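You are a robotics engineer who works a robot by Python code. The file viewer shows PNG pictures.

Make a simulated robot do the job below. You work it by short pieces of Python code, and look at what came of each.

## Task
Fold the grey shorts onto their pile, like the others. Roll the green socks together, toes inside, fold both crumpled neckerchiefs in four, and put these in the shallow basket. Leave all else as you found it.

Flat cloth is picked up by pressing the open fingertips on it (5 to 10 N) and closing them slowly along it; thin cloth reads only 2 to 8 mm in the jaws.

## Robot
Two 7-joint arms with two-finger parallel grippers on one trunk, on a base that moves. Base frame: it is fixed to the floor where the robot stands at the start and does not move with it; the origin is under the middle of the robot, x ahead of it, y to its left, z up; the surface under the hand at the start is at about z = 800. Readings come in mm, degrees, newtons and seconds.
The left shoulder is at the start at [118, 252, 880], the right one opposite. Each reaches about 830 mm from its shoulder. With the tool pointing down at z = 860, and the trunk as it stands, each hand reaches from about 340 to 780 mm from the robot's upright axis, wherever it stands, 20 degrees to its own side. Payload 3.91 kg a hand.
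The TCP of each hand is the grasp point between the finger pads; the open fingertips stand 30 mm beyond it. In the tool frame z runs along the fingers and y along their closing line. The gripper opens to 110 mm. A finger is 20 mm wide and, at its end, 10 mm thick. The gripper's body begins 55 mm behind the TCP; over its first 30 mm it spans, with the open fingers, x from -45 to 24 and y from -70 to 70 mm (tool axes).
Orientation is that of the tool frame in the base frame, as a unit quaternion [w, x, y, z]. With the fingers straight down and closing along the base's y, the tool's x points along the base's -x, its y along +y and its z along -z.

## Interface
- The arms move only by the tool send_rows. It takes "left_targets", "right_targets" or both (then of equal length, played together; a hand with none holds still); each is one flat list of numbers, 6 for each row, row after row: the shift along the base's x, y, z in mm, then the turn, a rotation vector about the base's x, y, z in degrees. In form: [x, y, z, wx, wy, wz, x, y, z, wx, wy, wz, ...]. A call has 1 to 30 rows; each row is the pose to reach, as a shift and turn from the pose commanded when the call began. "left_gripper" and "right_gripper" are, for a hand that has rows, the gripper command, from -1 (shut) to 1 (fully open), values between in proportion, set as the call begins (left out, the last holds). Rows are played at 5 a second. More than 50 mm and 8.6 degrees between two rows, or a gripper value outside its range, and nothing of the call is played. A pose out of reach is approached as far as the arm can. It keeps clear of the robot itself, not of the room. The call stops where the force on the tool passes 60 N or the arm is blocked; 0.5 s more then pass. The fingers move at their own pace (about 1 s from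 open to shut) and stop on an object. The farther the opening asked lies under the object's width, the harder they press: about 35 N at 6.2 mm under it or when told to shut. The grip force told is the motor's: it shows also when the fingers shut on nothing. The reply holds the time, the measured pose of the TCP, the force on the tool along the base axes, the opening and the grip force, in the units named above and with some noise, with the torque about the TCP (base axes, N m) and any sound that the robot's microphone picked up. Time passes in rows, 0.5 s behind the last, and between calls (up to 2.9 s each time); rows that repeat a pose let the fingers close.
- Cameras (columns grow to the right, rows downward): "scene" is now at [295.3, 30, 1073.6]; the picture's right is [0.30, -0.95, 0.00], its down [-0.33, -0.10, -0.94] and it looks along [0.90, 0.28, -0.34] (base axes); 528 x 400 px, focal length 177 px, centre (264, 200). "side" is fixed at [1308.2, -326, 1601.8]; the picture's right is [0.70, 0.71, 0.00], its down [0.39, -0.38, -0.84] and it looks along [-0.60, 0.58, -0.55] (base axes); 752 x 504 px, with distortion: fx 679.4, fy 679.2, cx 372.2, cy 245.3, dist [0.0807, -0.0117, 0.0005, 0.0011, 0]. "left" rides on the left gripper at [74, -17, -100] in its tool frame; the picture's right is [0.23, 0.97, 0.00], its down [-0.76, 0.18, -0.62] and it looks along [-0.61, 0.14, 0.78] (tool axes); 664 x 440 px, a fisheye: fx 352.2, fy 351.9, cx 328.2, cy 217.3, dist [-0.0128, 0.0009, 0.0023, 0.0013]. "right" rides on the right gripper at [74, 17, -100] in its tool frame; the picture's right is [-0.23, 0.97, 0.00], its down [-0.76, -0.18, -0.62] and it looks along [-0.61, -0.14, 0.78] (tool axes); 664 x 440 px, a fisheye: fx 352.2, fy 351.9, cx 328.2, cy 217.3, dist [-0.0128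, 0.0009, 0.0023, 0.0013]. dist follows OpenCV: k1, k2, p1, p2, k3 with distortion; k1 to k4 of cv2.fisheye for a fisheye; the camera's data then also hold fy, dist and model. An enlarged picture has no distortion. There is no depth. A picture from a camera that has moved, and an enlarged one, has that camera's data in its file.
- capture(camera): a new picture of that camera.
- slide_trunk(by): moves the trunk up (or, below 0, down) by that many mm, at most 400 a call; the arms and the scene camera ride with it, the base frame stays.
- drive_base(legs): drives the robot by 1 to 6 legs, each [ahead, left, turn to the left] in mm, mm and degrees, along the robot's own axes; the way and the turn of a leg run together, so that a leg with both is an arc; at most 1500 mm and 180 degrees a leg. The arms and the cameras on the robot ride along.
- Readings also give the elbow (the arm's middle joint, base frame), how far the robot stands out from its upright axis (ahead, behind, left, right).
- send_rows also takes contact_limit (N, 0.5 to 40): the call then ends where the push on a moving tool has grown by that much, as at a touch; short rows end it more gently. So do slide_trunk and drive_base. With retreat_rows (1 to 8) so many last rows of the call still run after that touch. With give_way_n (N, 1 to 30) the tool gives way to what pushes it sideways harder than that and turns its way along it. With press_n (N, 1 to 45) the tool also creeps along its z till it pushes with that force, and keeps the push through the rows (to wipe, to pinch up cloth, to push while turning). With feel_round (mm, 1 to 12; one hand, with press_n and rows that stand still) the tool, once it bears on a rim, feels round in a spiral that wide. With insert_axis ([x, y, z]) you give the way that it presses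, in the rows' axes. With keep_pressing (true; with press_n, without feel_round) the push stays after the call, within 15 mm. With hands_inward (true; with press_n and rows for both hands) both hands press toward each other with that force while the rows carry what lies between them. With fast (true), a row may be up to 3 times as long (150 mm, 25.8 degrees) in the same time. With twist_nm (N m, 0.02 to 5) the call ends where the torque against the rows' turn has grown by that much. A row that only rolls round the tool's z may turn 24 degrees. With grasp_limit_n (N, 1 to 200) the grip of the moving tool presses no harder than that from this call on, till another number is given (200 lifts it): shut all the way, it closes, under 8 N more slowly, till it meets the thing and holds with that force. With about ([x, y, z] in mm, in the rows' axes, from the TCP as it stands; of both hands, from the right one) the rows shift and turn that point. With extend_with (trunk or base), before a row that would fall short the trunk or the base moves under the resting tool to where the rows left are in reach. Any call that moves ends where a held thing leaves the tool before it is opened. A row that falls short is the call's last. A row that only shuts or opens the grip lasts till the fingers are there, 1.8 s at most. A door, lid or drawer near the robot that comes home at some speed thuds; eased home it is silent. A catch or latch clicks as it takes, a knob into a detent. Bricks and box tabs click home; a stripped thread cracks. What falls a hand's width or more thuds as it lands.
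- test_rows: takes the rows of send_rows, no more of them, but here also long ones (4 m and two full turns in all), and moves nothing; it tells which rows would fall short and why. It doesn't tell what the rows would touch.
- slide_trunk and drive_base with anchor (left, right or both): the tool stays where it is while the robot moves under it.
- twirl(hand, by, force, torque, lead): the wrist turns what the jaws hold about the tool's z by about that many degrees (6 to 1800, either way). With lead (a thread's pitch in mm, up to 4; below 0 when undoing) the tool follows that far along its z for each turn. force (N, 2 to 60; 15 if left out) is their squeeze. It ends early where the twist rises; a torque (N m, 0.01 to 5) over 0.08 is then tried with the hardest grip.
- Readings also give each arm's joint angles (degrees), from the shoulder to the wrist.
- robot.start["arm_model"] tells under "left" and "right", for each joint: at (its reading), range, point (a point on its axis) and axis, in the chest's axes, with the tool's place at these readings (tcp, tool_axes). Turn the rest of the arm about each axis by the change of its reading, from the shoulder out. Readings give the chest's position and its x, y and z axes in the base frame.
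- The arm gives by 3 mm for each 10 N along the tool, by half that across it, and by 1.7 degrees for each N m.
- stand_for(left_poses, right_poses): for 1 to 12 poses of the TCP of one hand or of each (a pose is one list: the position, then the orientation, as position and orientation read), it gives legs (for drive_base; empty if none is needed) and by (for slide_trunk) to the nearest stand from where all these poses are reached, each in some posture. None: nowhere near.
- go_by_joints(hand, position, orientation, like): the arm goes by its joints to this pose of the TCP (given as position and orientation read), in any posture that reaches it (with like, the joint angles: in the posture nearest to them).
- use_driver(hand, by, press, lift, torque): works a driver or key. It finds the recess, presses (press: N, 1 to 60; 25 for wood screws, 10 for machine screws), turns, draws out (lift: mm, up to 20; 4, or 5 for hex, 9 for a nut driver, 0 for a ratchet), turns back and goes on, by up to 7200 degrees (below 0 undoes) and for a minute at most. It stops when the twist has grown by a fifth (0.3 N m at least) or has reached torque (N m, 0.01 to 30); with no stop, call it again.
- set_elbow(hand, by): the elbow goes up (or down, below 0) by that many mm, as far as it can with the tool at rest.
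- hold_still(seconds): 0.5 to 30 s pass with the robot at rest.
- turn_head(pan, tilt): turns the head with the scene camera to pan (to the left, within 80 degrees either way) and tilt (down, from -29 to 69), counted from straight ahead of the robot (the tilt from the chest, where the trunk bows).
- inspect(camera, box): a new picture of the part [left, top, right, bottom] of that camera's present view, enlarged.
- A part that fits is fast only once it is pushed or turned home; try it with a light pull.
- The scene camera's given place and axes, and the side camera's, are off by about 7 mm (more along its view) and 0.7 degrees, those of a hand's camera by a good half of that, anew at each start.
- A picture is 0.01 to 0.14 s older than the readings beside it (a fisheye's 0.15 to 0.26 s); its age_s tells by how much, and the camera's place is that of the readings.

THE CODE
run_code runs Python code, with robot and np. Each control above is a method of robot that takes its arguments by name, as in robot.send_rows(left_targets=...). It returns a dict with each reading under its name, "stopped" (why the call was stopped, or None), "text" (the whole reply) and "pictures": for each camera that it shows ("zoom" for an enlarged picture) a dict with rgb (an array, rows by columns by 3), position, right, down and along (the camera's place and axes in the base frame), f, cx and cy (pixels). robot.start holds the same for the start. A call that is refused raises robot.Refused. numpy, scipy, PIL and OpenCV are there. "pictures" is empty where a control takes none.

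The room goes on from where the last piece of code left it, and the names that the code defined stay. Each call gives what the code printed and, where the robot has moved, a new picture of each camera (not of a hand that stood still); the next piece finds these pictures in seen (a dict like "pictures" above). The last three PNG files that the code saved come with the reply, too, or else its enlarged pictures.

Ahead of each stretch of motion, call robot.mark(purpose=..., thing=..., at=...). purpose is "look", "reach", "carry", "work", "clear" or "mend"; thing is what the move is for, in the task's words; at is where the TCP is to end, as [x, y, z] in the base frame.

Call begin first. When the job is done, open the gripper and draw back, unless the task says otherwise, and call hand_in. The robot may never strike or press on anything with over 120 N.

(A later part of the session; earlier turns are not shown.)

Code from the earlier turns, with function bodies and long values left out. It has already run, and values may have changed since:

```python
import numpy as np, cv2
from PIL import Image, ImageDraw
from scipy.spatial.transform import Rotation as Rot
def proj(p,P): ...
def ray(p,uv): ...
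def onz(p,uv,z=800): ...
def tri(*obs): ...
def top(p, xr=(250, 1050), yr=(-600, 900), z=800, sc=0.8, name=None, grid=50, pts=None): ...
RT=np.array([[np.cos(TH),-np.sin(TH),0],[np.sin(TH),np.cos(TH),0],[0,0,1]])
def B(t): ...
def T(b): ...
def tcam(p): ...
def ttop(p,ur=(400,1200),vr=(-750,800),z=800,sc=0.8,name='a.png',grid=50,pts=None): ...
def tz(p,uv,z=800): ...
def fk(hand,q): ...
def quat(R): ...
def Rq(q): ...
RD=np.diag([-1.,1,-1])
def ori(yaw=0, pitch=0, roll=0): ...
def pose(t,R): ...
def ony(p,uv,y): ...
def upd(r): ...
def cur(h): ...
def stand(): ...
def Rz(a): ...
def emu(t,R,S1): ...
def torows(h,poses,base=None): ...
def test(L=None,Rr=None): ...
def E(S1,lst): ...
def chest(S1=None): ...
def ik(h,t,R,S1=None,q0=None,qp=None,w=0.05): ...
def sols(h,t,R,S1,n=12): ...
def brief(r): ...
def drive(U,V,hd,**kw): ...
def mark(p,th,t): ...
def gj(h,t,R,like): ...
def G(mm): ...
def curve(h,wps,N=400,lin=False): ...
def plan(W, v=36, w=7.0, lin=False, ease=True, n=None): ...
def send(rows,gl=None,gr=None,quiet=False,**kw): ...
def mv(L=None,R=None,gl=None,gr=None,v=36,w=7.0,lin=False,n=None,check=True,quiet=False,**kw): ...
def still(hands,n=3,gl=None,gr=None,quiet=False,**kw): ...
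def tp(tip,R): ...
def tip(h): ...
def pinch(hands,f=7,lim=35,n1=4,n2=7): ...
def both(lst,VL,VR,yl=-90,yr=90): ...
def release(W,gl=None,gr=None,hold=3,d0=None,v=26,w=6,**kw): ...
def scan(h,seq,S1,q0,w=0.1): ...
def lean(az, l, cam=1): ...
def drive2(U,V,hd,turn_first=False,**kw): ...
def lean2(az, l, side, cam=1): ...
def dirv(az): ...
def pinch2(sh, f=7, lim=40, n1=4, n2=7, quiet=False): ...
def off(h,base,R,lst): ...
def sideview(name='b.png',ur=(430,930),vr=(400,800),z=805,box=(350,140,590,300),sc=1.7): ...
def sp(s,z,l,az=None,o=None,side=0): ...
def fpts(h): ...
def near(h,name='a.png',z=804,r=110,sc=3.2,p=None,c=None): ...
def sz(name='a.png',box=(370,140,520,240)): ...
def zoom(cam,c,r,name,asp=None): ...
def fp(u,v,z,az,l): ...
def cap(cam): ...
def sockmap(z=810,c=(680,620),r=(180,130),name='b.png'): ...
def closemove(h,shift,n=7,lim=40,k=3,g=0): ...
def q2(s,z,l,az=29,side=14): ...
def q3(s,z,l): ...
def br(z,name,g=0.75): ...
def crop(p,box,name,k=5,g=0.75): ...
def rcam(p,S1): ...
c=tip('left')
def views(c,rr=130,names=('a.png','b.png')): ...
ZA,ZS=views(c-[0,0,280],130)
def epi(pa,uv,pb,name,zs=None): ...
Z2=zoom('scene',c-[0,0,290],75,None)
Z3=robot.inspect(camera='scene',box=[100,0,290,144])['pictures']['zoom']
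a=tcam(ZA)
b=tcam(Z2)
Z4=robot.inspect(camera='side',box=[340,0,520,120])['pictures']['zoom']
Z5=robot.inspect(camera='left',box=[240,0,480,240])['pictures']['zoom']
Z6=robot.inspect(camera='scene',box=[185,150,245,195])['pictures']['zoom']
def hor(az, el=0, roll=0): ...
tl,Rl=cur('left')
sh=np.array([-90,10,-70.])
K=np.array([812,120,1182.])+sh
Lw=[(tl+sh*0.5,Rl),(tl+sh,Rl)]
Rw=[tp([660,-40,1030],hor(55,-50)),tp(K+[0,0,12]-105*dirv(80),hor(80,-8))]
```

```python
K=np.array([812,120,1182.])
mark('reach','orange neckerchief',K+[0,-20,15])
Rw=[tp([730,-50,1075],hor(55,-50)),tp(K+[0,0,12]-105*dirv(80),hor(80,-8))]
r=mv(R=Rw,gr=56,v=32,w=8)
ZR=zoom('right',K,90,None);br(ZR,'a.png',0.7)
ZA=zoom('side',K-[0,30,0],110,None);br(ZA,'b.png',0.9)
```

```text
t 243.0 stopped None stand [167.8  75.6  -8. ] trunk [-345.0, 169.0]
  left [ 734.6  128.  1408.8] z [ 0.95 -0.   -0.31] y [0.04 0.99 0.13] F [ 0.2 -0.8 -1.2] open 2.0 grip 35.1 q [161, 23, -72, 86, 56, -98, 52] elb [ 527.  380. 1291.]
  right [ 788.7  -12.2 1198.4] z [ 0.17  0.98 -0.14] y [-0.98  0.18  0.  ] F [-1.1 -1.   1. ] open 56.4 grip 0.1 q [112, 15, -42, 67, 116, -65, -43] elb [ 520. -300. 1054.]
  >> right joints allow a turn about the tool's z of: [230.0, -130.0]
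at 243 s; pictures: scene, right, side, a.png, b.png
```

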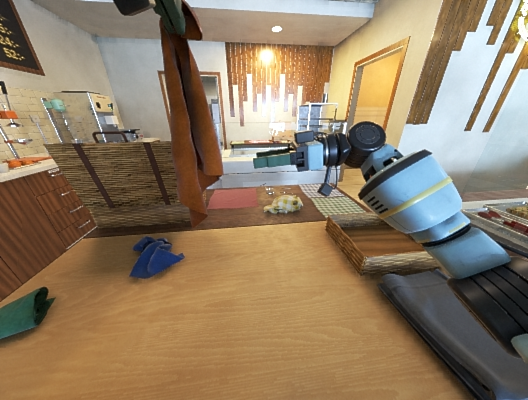

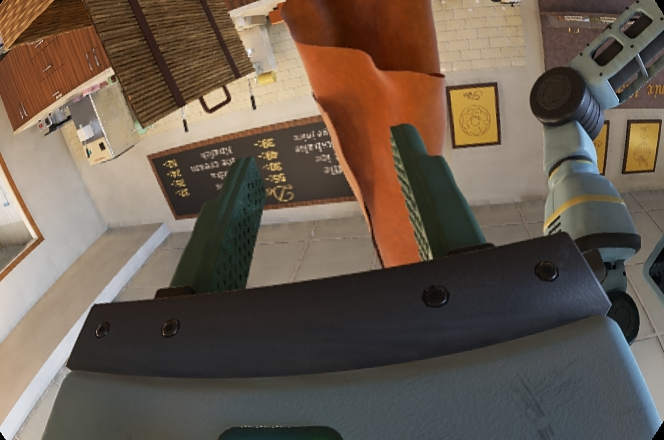

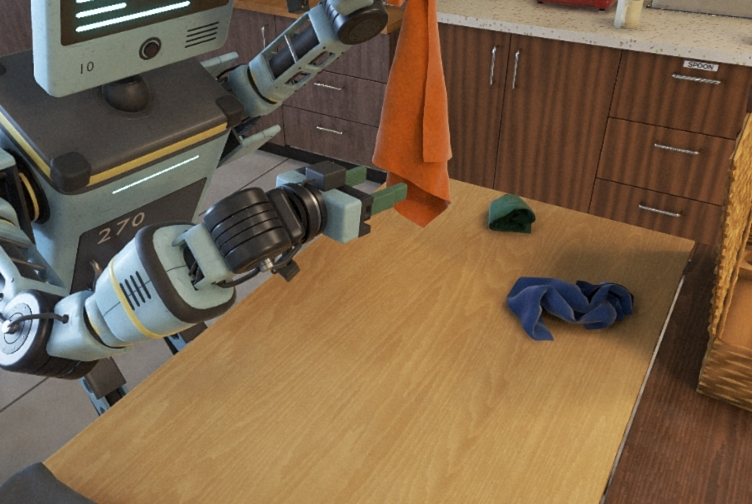

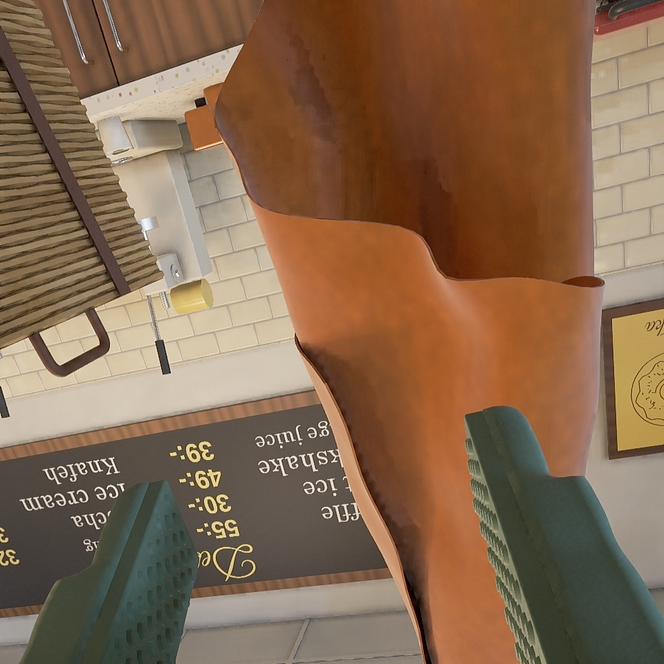

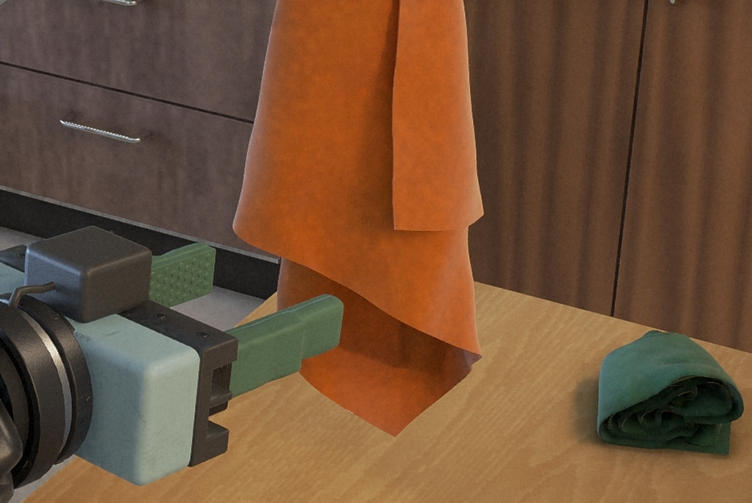

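```python
a=tcam(ZA);b=tcam(ZR)
print('corner',tri((a,(393,230)),(b,(296,337))))
print('fold',tri((a,(482,355)),(b,(217,122))),'Rtip',tri((a,(234,232)),(b,(602,283))))
epi(ZA,[(393,230),(484,214),(393,150),(330,280)],ZR,'a.png')
Z7=robot.inspect(camera='right',box=[290,70,400,200])['pictures']['zoom'];br(Z7,'b.png',0.7)
```

```text
corner (array([ 815.3,  105.1, 1181.9]), [5.4, 5.4])
fold (array([ 840.5,  143.1, 1116.4]), [2.9, 2.9]) Rtip (array([ 737.8,   89.1, 1175.5]), [3.2, 3.2])
at 243 s; pictures: a.png, b.png
```

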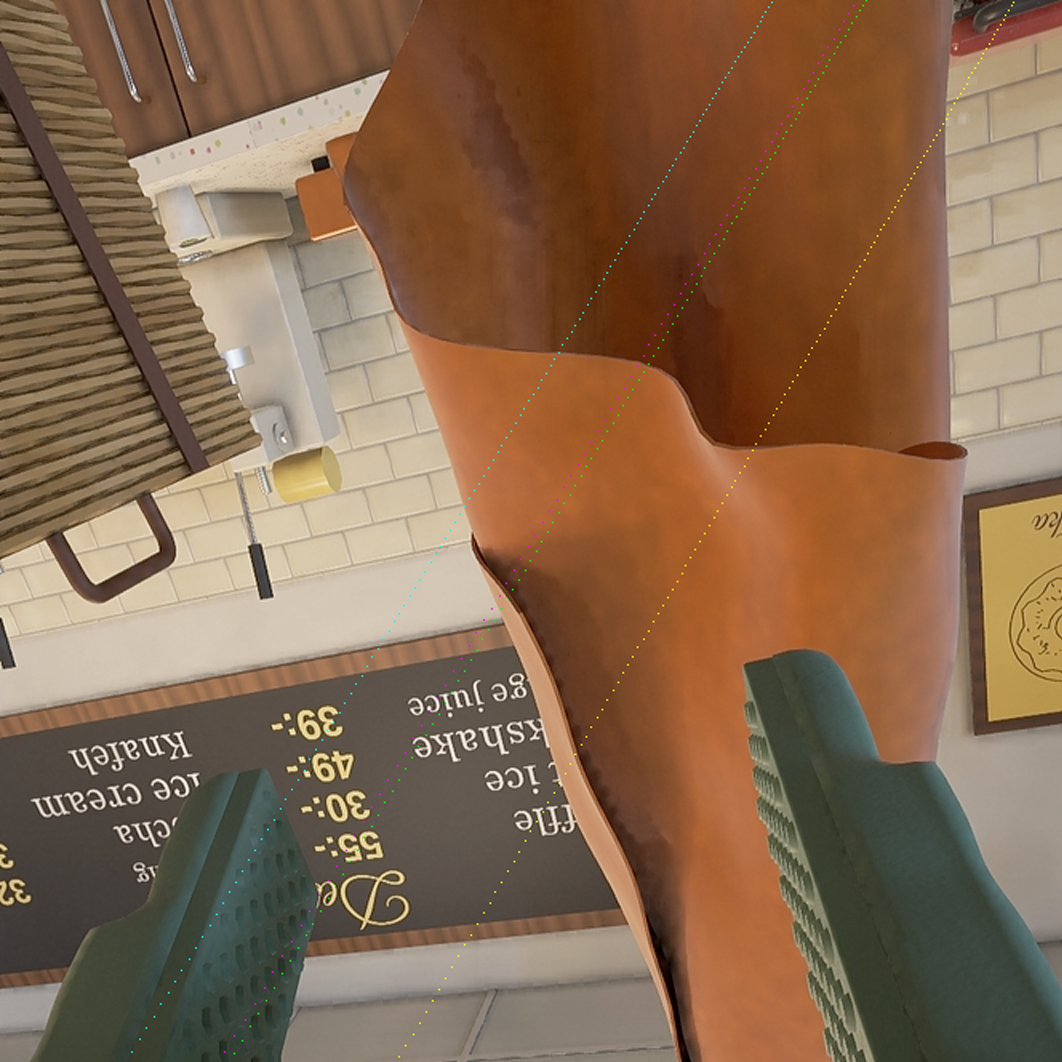

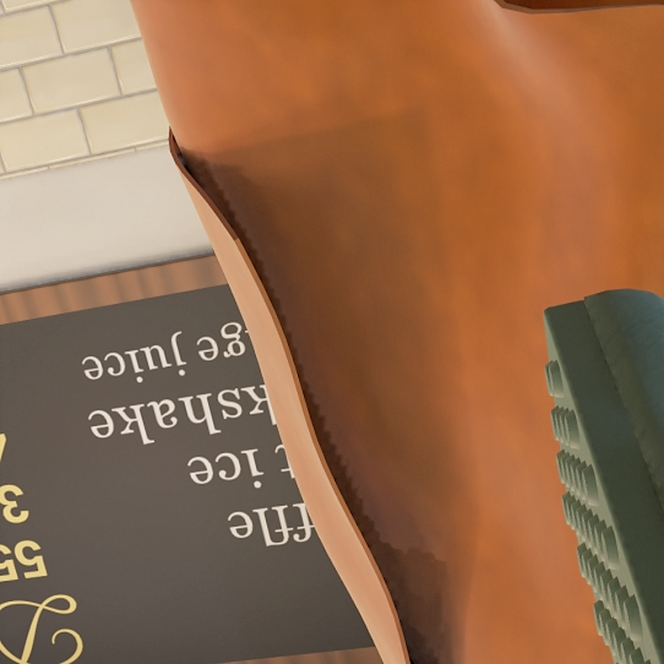

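```python
K,e=tri((a,(393,230)),(b,(322,375)));print(K,e)
Rg=hor(72,-6)
tgt=K+[-3,0,18]
r=mv(R=[tp(tgt-22*dirv(72),Rg)],gr=34,v=18)
ZR=zoom('right',tgt-10*dirv(72),45,None);br(ZR,'a.png',0.7)
ZA=zoom('side',K-[0,10,0],70,None);br(ZA,'b.png',0.9)
```

```text
[ 813.3  101.  1188.8] [0.6, 0.6]
t 244.6 stopped None stand [167.8  75.7  -8. ] trunk [-345.0, 169.0]
  left [ 734.6  128.2 1408.9] z [ 0.95 -0.   -0.31] y [0.04 0.99 0.13] F [ 0.1 -0.7 -1.2] open 2.0 grip 34.8 q [161, 23, -72, 86, 56, -98, 52] elb [ 527.  380. 1291.]
  right [ 793.8   51.4 1210.3] z [ 0.31  0.95 -0.11] y [-0.95  0.31  0.  ] F [-1.  -1.2  0.8] open 34.3 grip 0.0 q [114, 12, -48, 72, 108, -50, -32] elb [ 526. -280. 1061.]
  >> right joints allow a turn about the tool's z of: [230.0, -140.0]
at 245 s; pictures: scene, right, side, a.png, b.png
```

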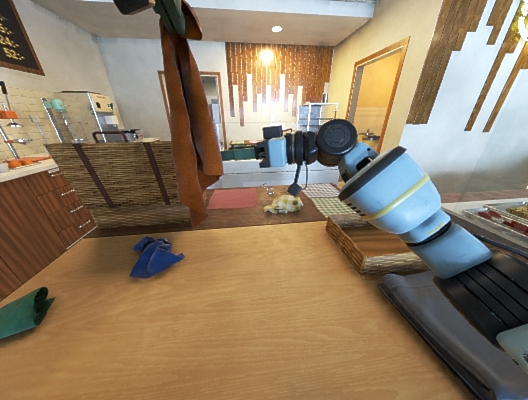

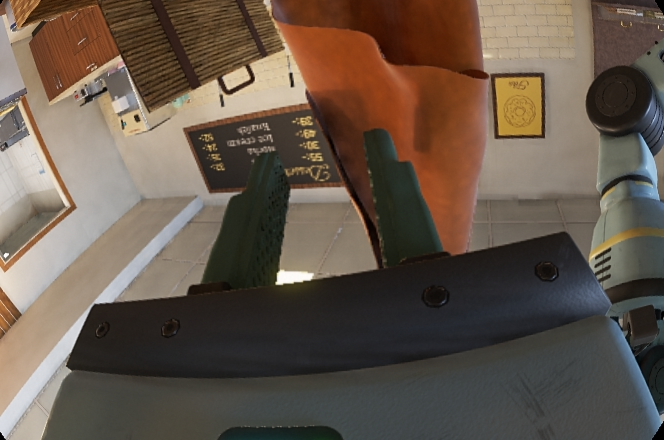

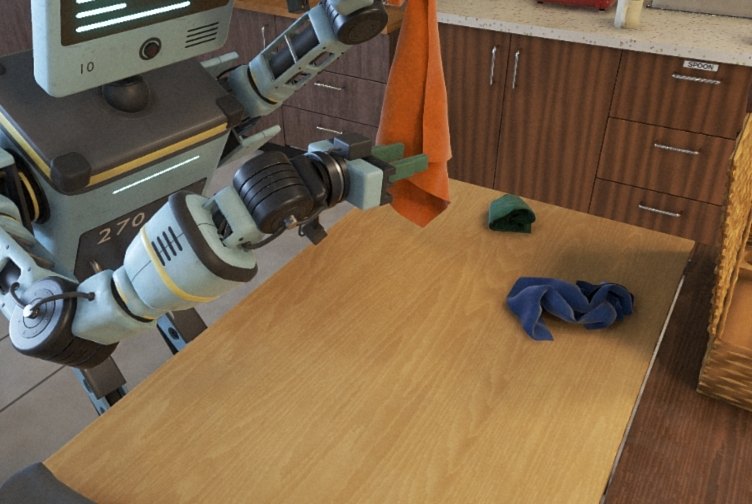

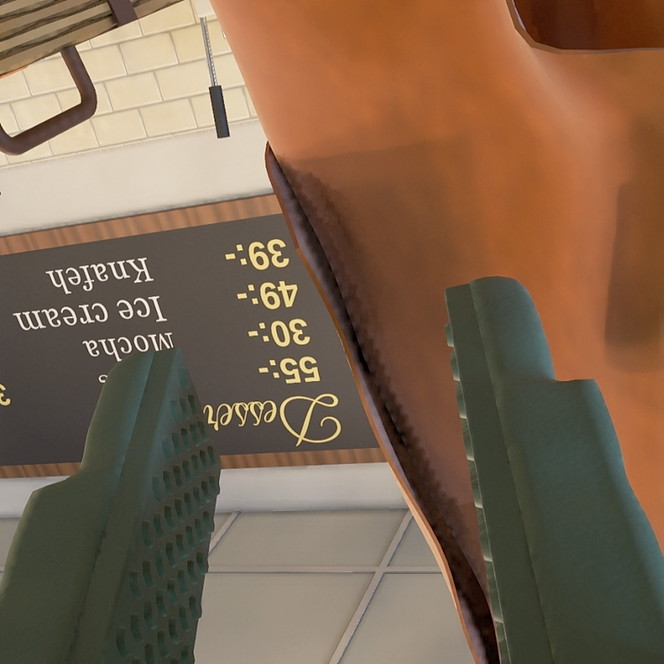

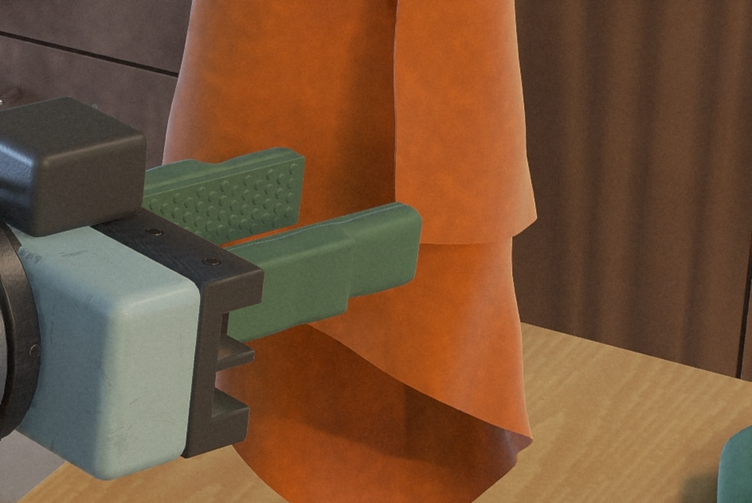

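```python
r=mv(R=[tp(tgt+25*dirv(72)+[2,0,-2],Rg)],v=12,quiet=True)
ZR=zoom('right',tip('right'),45,None);br(ZR,'c.png',0.7)
mark('work','orange neckerchief',cur('right')[0])
r=still(['right'],n=3,gr=0,grasp_limit_n=200)
ZR=zoom('right',tip('right'),45,None);br(ZR,'a.png',0.7)
ZA=zoom('side',K-[0,10,0],70,None);br(ZA,'b.png',0.9)
```

```text
t 247.4 stopped None stand [167.8  75.6  -8. ] trunk [-345.0, 169.0]
  left [ 734.6  128.3 1408.8] z [ 0.95 -0.   -0.31] y [0.04 0.99 0.13] F [ 0.1 -0.5 -1.3] open 2.0 grip 35.4 q [161, 23, -72, 86, 56, -98, 52] elb [ 527.  380. 1291.]
  right [ 811.4   96.3 1207.3] z [ 0.31  0.95 -0.11] y [-0.95  0.31 -0.01] F [-1.  -1.1  0.8] open 1.7 grip 35.1 q [116, 4, -48, 64, 106, -49, -35] elb [ 537. -236. 1069.]
  >> right joints allow a turn about the tool's z of: [230.0, -130.0]
at 248 s; pictures: scene, right, side, c.png, a.png, b.png
```

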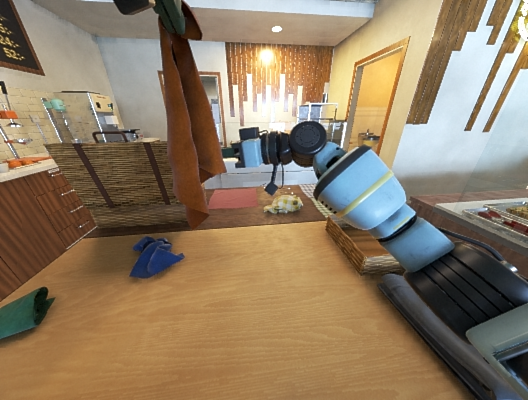

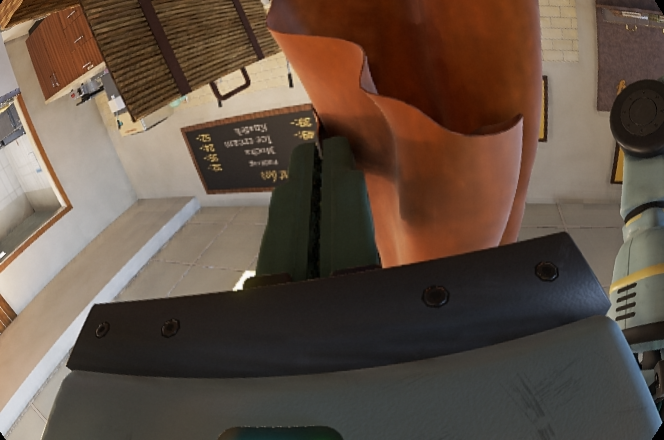

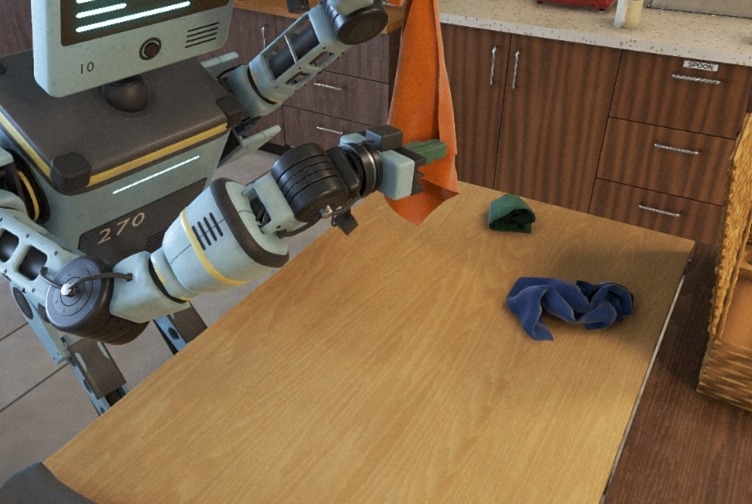

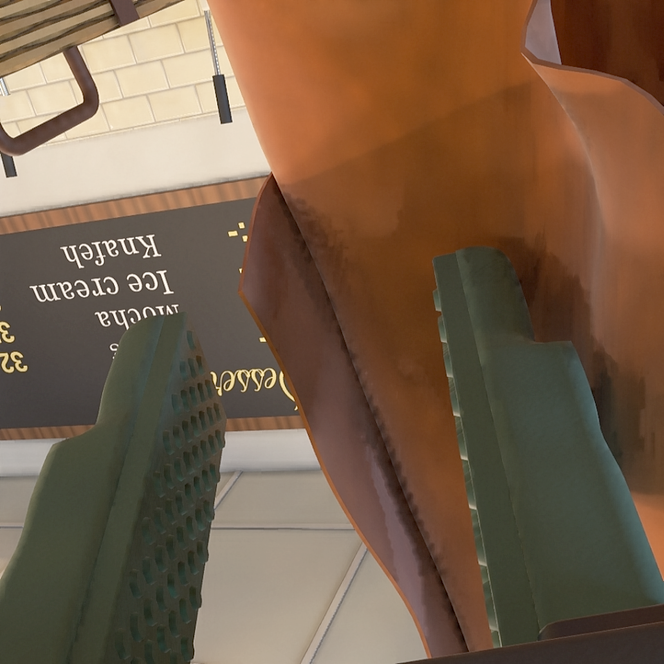

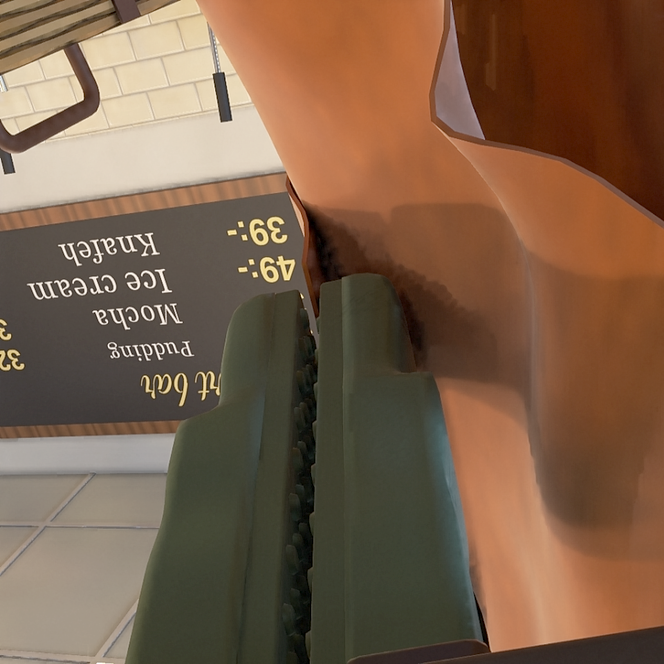

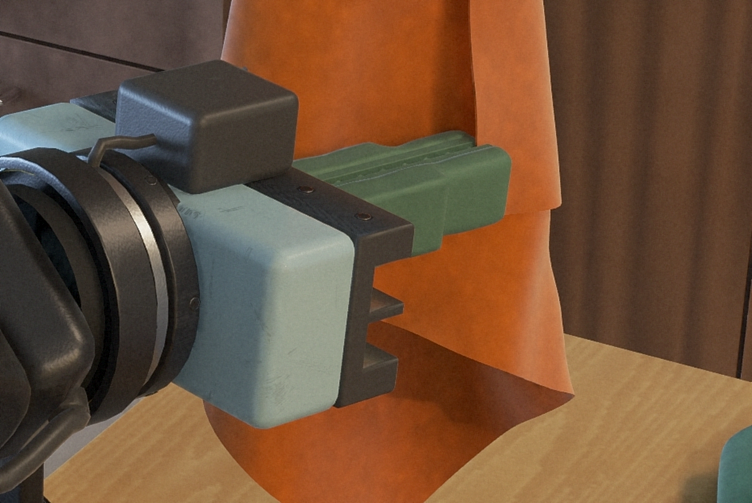

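```python
mark('work','orange neckerchief',[720,-40,1205])
Lw=[tp([765,170,1320],ori(-60,52)),tp([750,180,1235],ori(-115,32)),tp([740,170,1180],ori(-155,18))]
Rw=[tp([810,55,1185],hor(55,-15)),tp([775,-5,1178],ori(45,55)@np.eye(3)),tp([740,-32,1180],ori(90,30))]
for w_ in Rw: print((RT.T@w_[1]).round(2).T.tolist())
print(test(Lw,Rw))
```

```text
[[-0.15, -0.21, -0.97], [-0.82, 0.57, 0.0], [0.55, 0.79, -0.26]]
[[-0.41, -0.71, -0.58], [-0.41, 0.71, -0.58], [0.82, 0.0, -0.57]]
[[-0.0, -1.0, -0.0], [-0.87, 0.0, -0.5], [0.5, -0.0, -0.87]]
every row is in reach
at 248 s; pictures: scene, side
```

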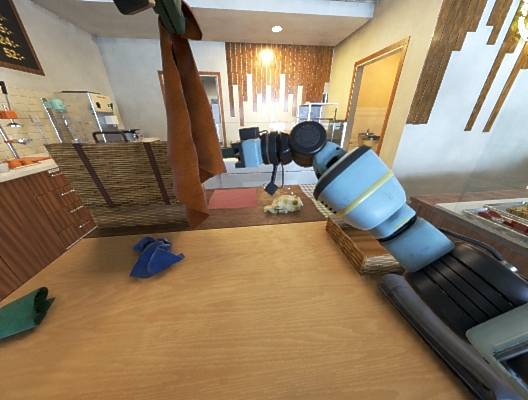

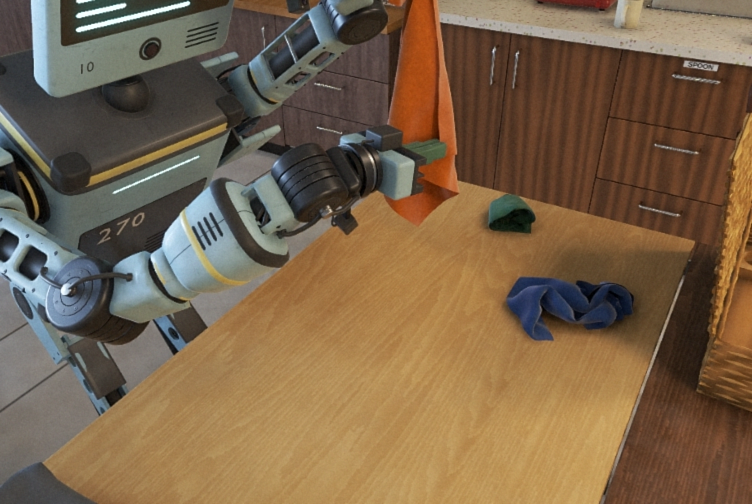

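```python
r=mv(L=Lw,R=Rw,v=26,w=8)
c=(tip('left')+tip('right'))/2
ZA=zoom('side',c-[0,0,130],200,None);br(ZA,'a.png',0.9)
```

```text
t 252.5 stopped None stand [167.7  75.8  -8. ] trunk [-345.0, 169.0]
  left [ 730.2  169.9 1209.1] z [ 0.31 -0.   -0.95] y [ 0.4  -0.91  0.13] F [ 0.   0.  -0.4] open 2.0 grip 34.7 q [151, 29, -79, 82, 97, -110, -93] elb [ 553.  413. 1238.]
  right [ 724.4  -31.5 1206.1] z [ 0.5   0.   -0.86] y [-0.86  0.   -0.5 ] F [-0.5  0.5 -0.3] open 1.7 grip 35.5 q [150, 13, -79, 78, 88, -97, -32] elb [ 484. -275. 1245.]
  >> left joints allow a turn about the tool's z of: [80.0, -270.0]
  >> right joints allow a turn about the tool's z of: [200.0, -140.0]
at 253 s; pictures: scene, right, left, side, a.png
```

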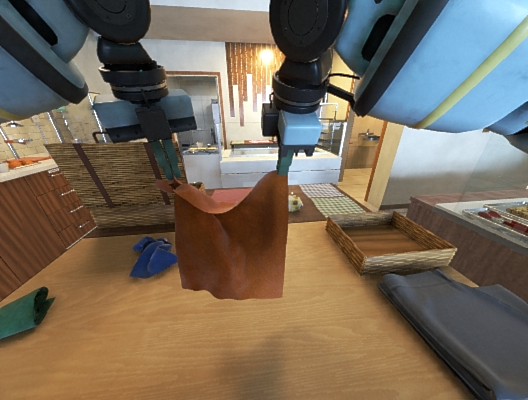

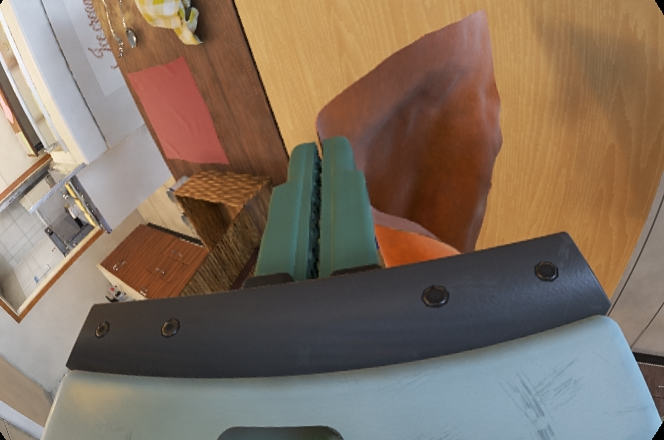

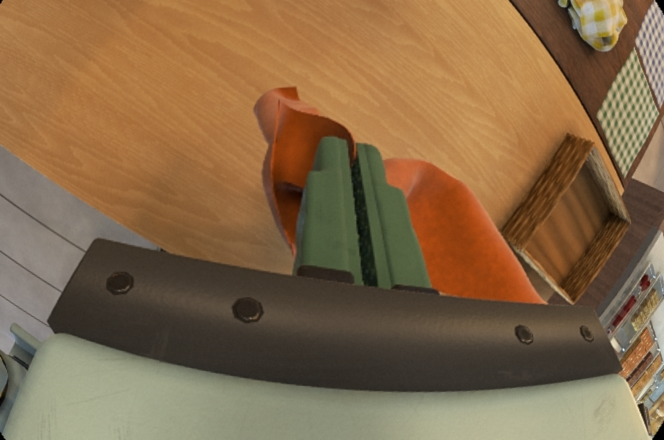

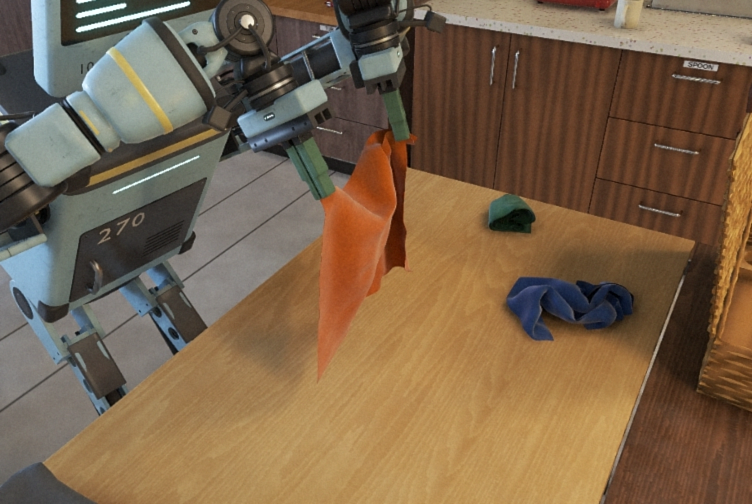

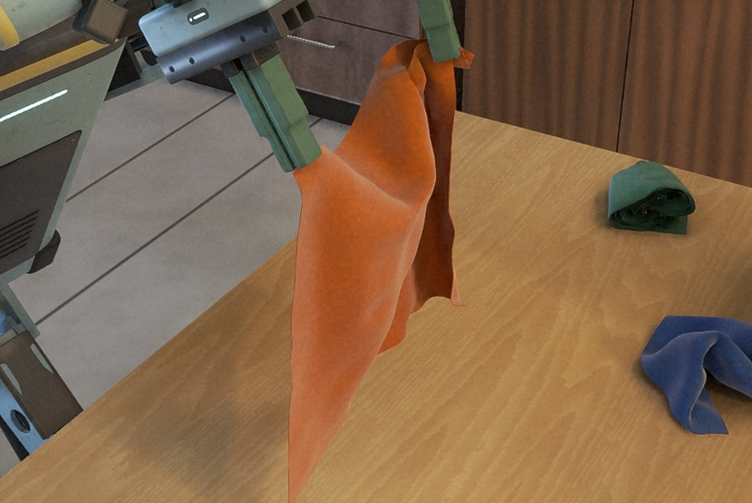

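```python
br(zoom('side',tip('left')-[0,20,30],70,None),'a.png',0.9)
ZS=zoom('scene',c-[0,0,130],190,None);br(ZS,'b.png',0.6)
br(zoom('scene',tip('left')-[0,20,30],65,None),'c.png',0.6)
sc_=tcam(cap('scene'));sd_=tcam(cap('side'))
print('BR',tri((sc_,(283,297)),(sd_,(318,383))),'BL',tri((sc_,(181,289)),(sd_,(411,271))),tip('right'),tip('left'))
```

```text
BR (array([715.8, -45.5, 845.3]), [6.8, 6.8]) BL (array([736.6, 215.7, 897.8]), [10.9, 10.9]) [ 739.50397384  -31.3300738  1180.15703049] [ 739.44289152  169.80392317 1180.57391499]
at 255 s; pictures: a.png, b.png, c.png
```

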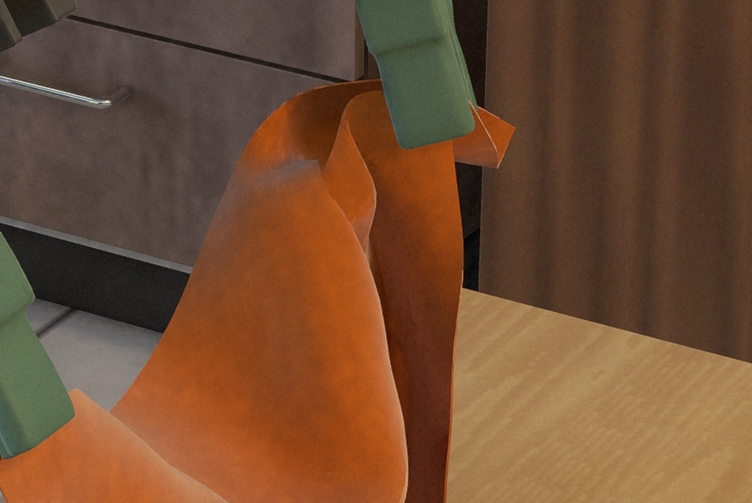

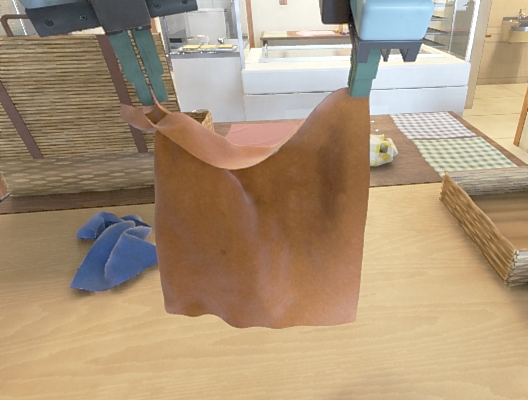

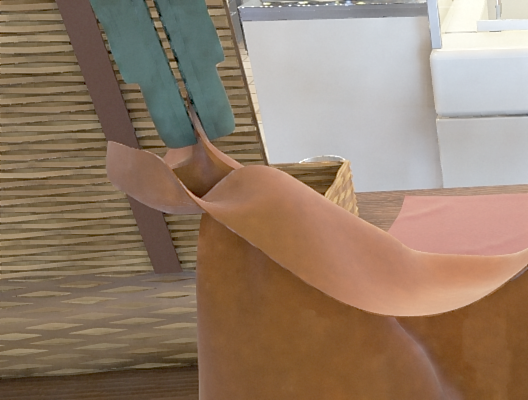

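```python
mark('work','orange neckerchief',[880,-70,1220])
r=mv(L=[tp([880,195,1155],ori(-90,38))],R=[tp([880,-72,1198],ori(90,42))],v=24,w=8)
c=(tip('left')+tip('right'))/2
ZS=zoom('scene',c-[0,0,130],200,None);br(ZS,'b.png',0.6)
ZA=zoom('side',c-[0,0,150],200,None);br(ZA,'a.png',0.9)
```

```text
t 257.6 stopped None stand [167.8  75.6  -8. ] trunk [-345.0, 169.0]
  left [ 862.2  194.6 1177.9] z [ 0.61 -0.   -0.79] y [0.79 0.   0.61] F [-0.1 -0.2 -0.6] open 2.0 grip 34.6 q [144, 30, -82, 76, 74, -90, -39] elb [ 571.  415. 1202.]
  right [ 860.4  -72.7 1220. ] z [ 0.67 -0.01 -0.74] y [-0.74 -0.   -0.67] F [-0.8  0.6 -0.3] open 1.7 grip 34.9 q [147, 5, -82, 49, 77, -81, -53] elb [ 503. -229. 1230.]
  >> left joints allow a turn about the tool's z of: [130.0, -230.0]
  >> right joints allow a turn about the tool's z of: [230.0, -120.0]
at 258 s; pictures: scene, right, left, side, b.png, a.png
```

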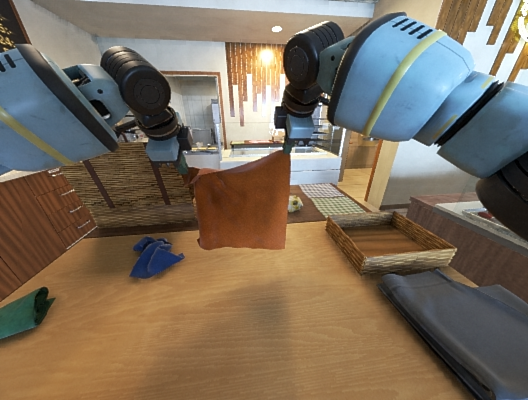

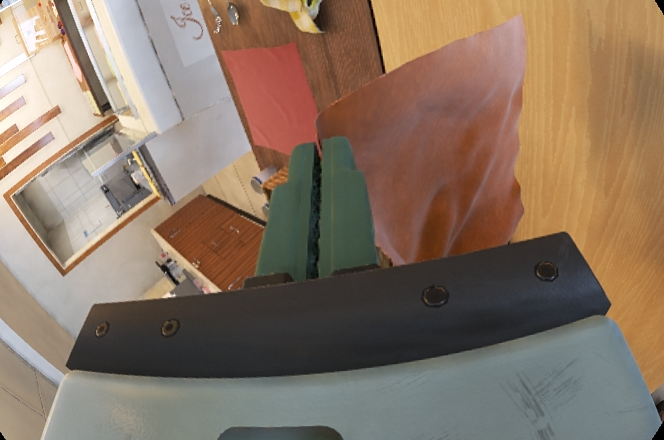

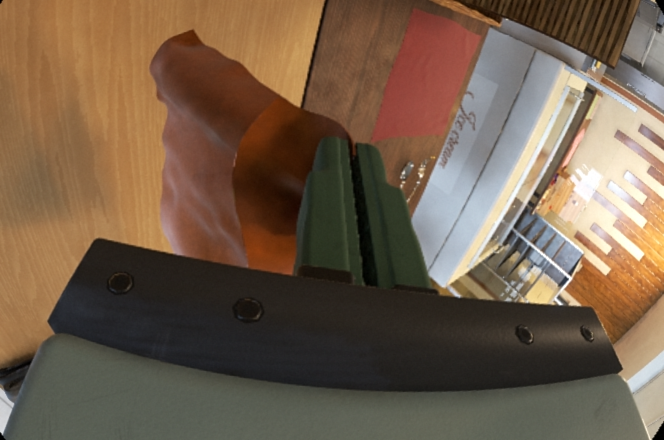

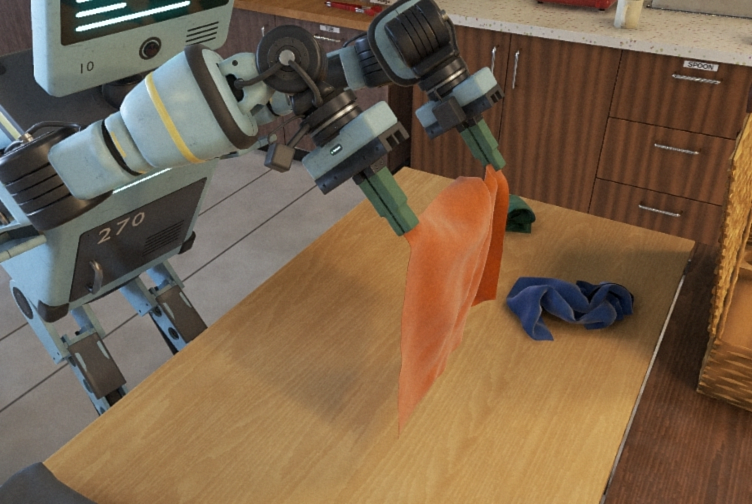

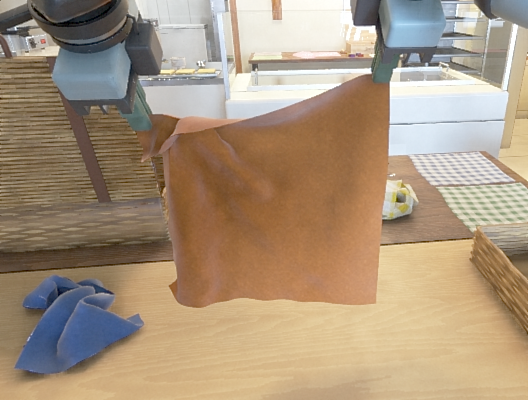

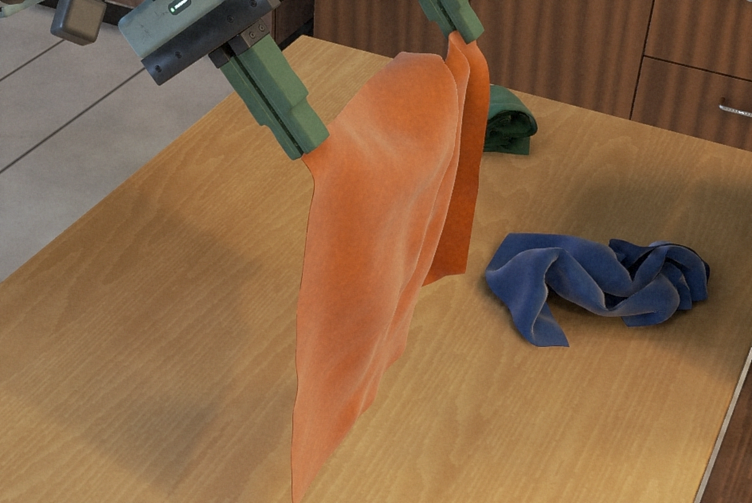

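```python
rr_=tcam(seen['right']);ll_=tcam(seen['left']);sd_=tcam(seen['side']);sc_=tcam(seen['scene'])
print('BR',tri((rr_,(520,15)),(sd_,(399,437)),(sc_,(285,248))),'BL',tri((ll_,(192,30)),(sd_,(496,299))))
r=mv(L=[tp([880,215,1155],ori(-90,38))],R=[tp([880,-88,1198],ori(90,42))],v=10,w=8)
c=(tip('left')+tip('right'))/2
ZS=zoom('scene',c-[0,0,130],200,None);br(ZS,'b.png',0.6)
ZA=zoom('side',c-[0,0,150],200,None);br(ZA,'a.png',0.9)
```

```text
BR (array([881.7, -89.1, 867.2]), [3.4, 5.7, 7.0]) BL (array([900.5, 205.6, 916.6]), [4.9, 4.9])
t 261.5 stopped None stand [167.8  75.6  -8. ] trunk [-345.0, 169.0]
  left [ 861.4  215.3 1178.6] z [ 0.61 -0.   -0.79] y [0.79 0.   0.61] F [-0.3 -0.7 -0.7] open 2.0 grip 35.4 q [145, 33, -84, 77, 76, -89, -40] elb [ 564.  432. 1202.]
  right [ 859.3  -87.5 1220.3] z [ 0.67  0.   -0.74] y [-0.74  0.   -0.67] F [-0.5  1.3 -0.2] open 1.7 grip 35.0 q [146, 8, -81, 51, 78, -81, -54] elb [ 501. -243. 1228.]
  >> left joints allow a turn about the tool's z of: [130.0, -230.0]
  >> right joints allow a turn about the tool's z of: [230.0, -110.0]
at 262 s; pictures: scene, right, left, side, b.png, a.png
```

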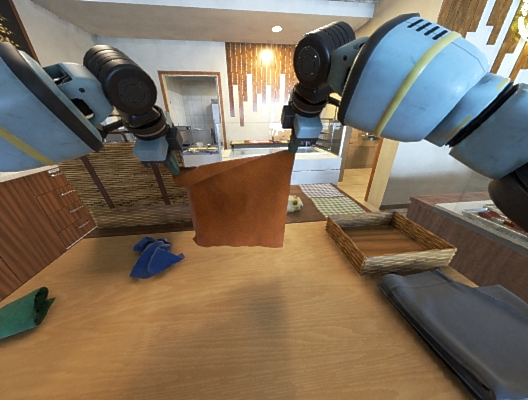

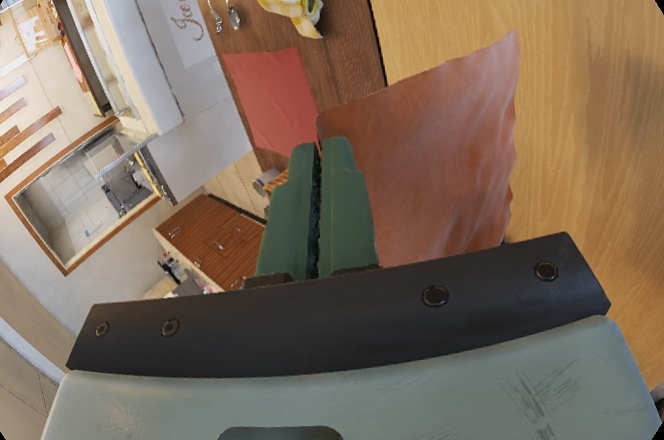

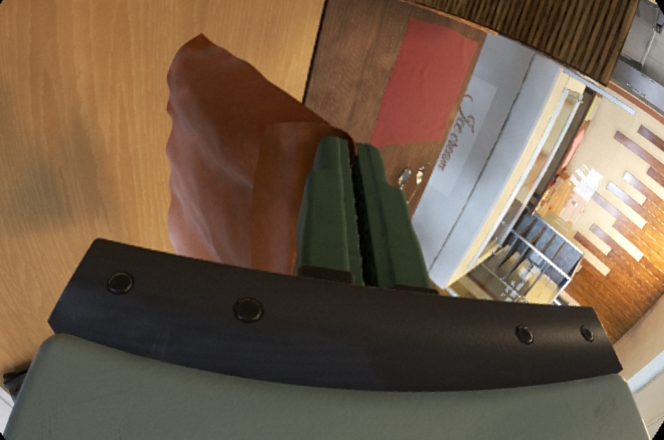

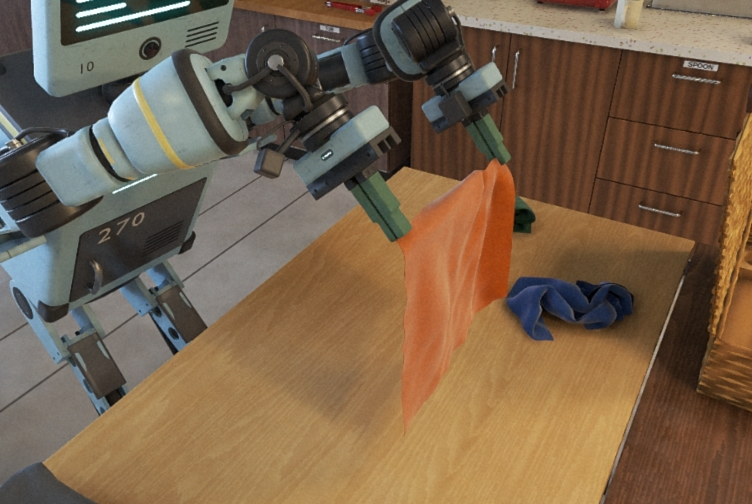

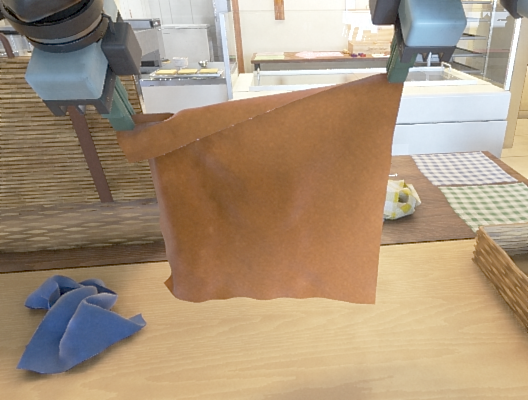

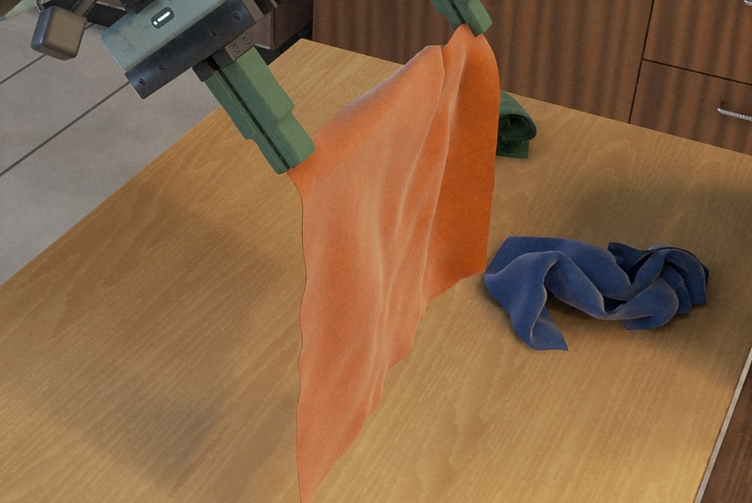

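```python
mark('work','orange neckerchief',[520,-84,835])
Lw=[tp([885,212,1062],ori(-90,38)),tp([835,212,1020],ori(-90,34)),tp([720,212,925],ori(-90,22)),tp([622,212,865],ori(-90,8))]
Rw=[tp([885,-84,1135],ori(90,42)),tp([832,-84,1093],ori(90,42)),tp([705,-84,990],ori(90,38)),tp([585,-84,900],ori(90,32))]
r=mv(L=Lw,R=Rw,v=24,w=6)
ttop(cap('side'),name='a.png',ur=(430,1000),vr=(-200,350),sc=1.4)
br(zoom('left',tip('left')-[30,0,20],80,None),'b.png')
```

```text
t 266.5 stopped None stand [167.8  75.7  -8. ] trunk [-345.0, 169.0]
  left [617.3 212.6 894.8] z [ 0.14  0.   -0.99] y [0.99 0.01 0.14] F [-0.1 -0.1 -0.4] open 2.0 grip 35.0 q [122, 51, -92, 129, 82, -88, -3] elb [ 541.  517. 1091.]
  right [570.1 -84.1 925.7] z [ 0.53 -0.   -0.85] y [-0.85 -0.   -0.53] F [-0.4  0.5 -0.2] open 1.7 grip 35.0 q [127, 35, -96, 139, 60, -89, 7] elb [ 469. -391. 1114.]
  >> left joints allow a turn about the tool's z of: [170.0, -170.0]
  >> right joints allow a turn about the tool's z of: [180.0, -200.0]
at 267 s; pictures: scene, right, left, side, a.png, b.png
```

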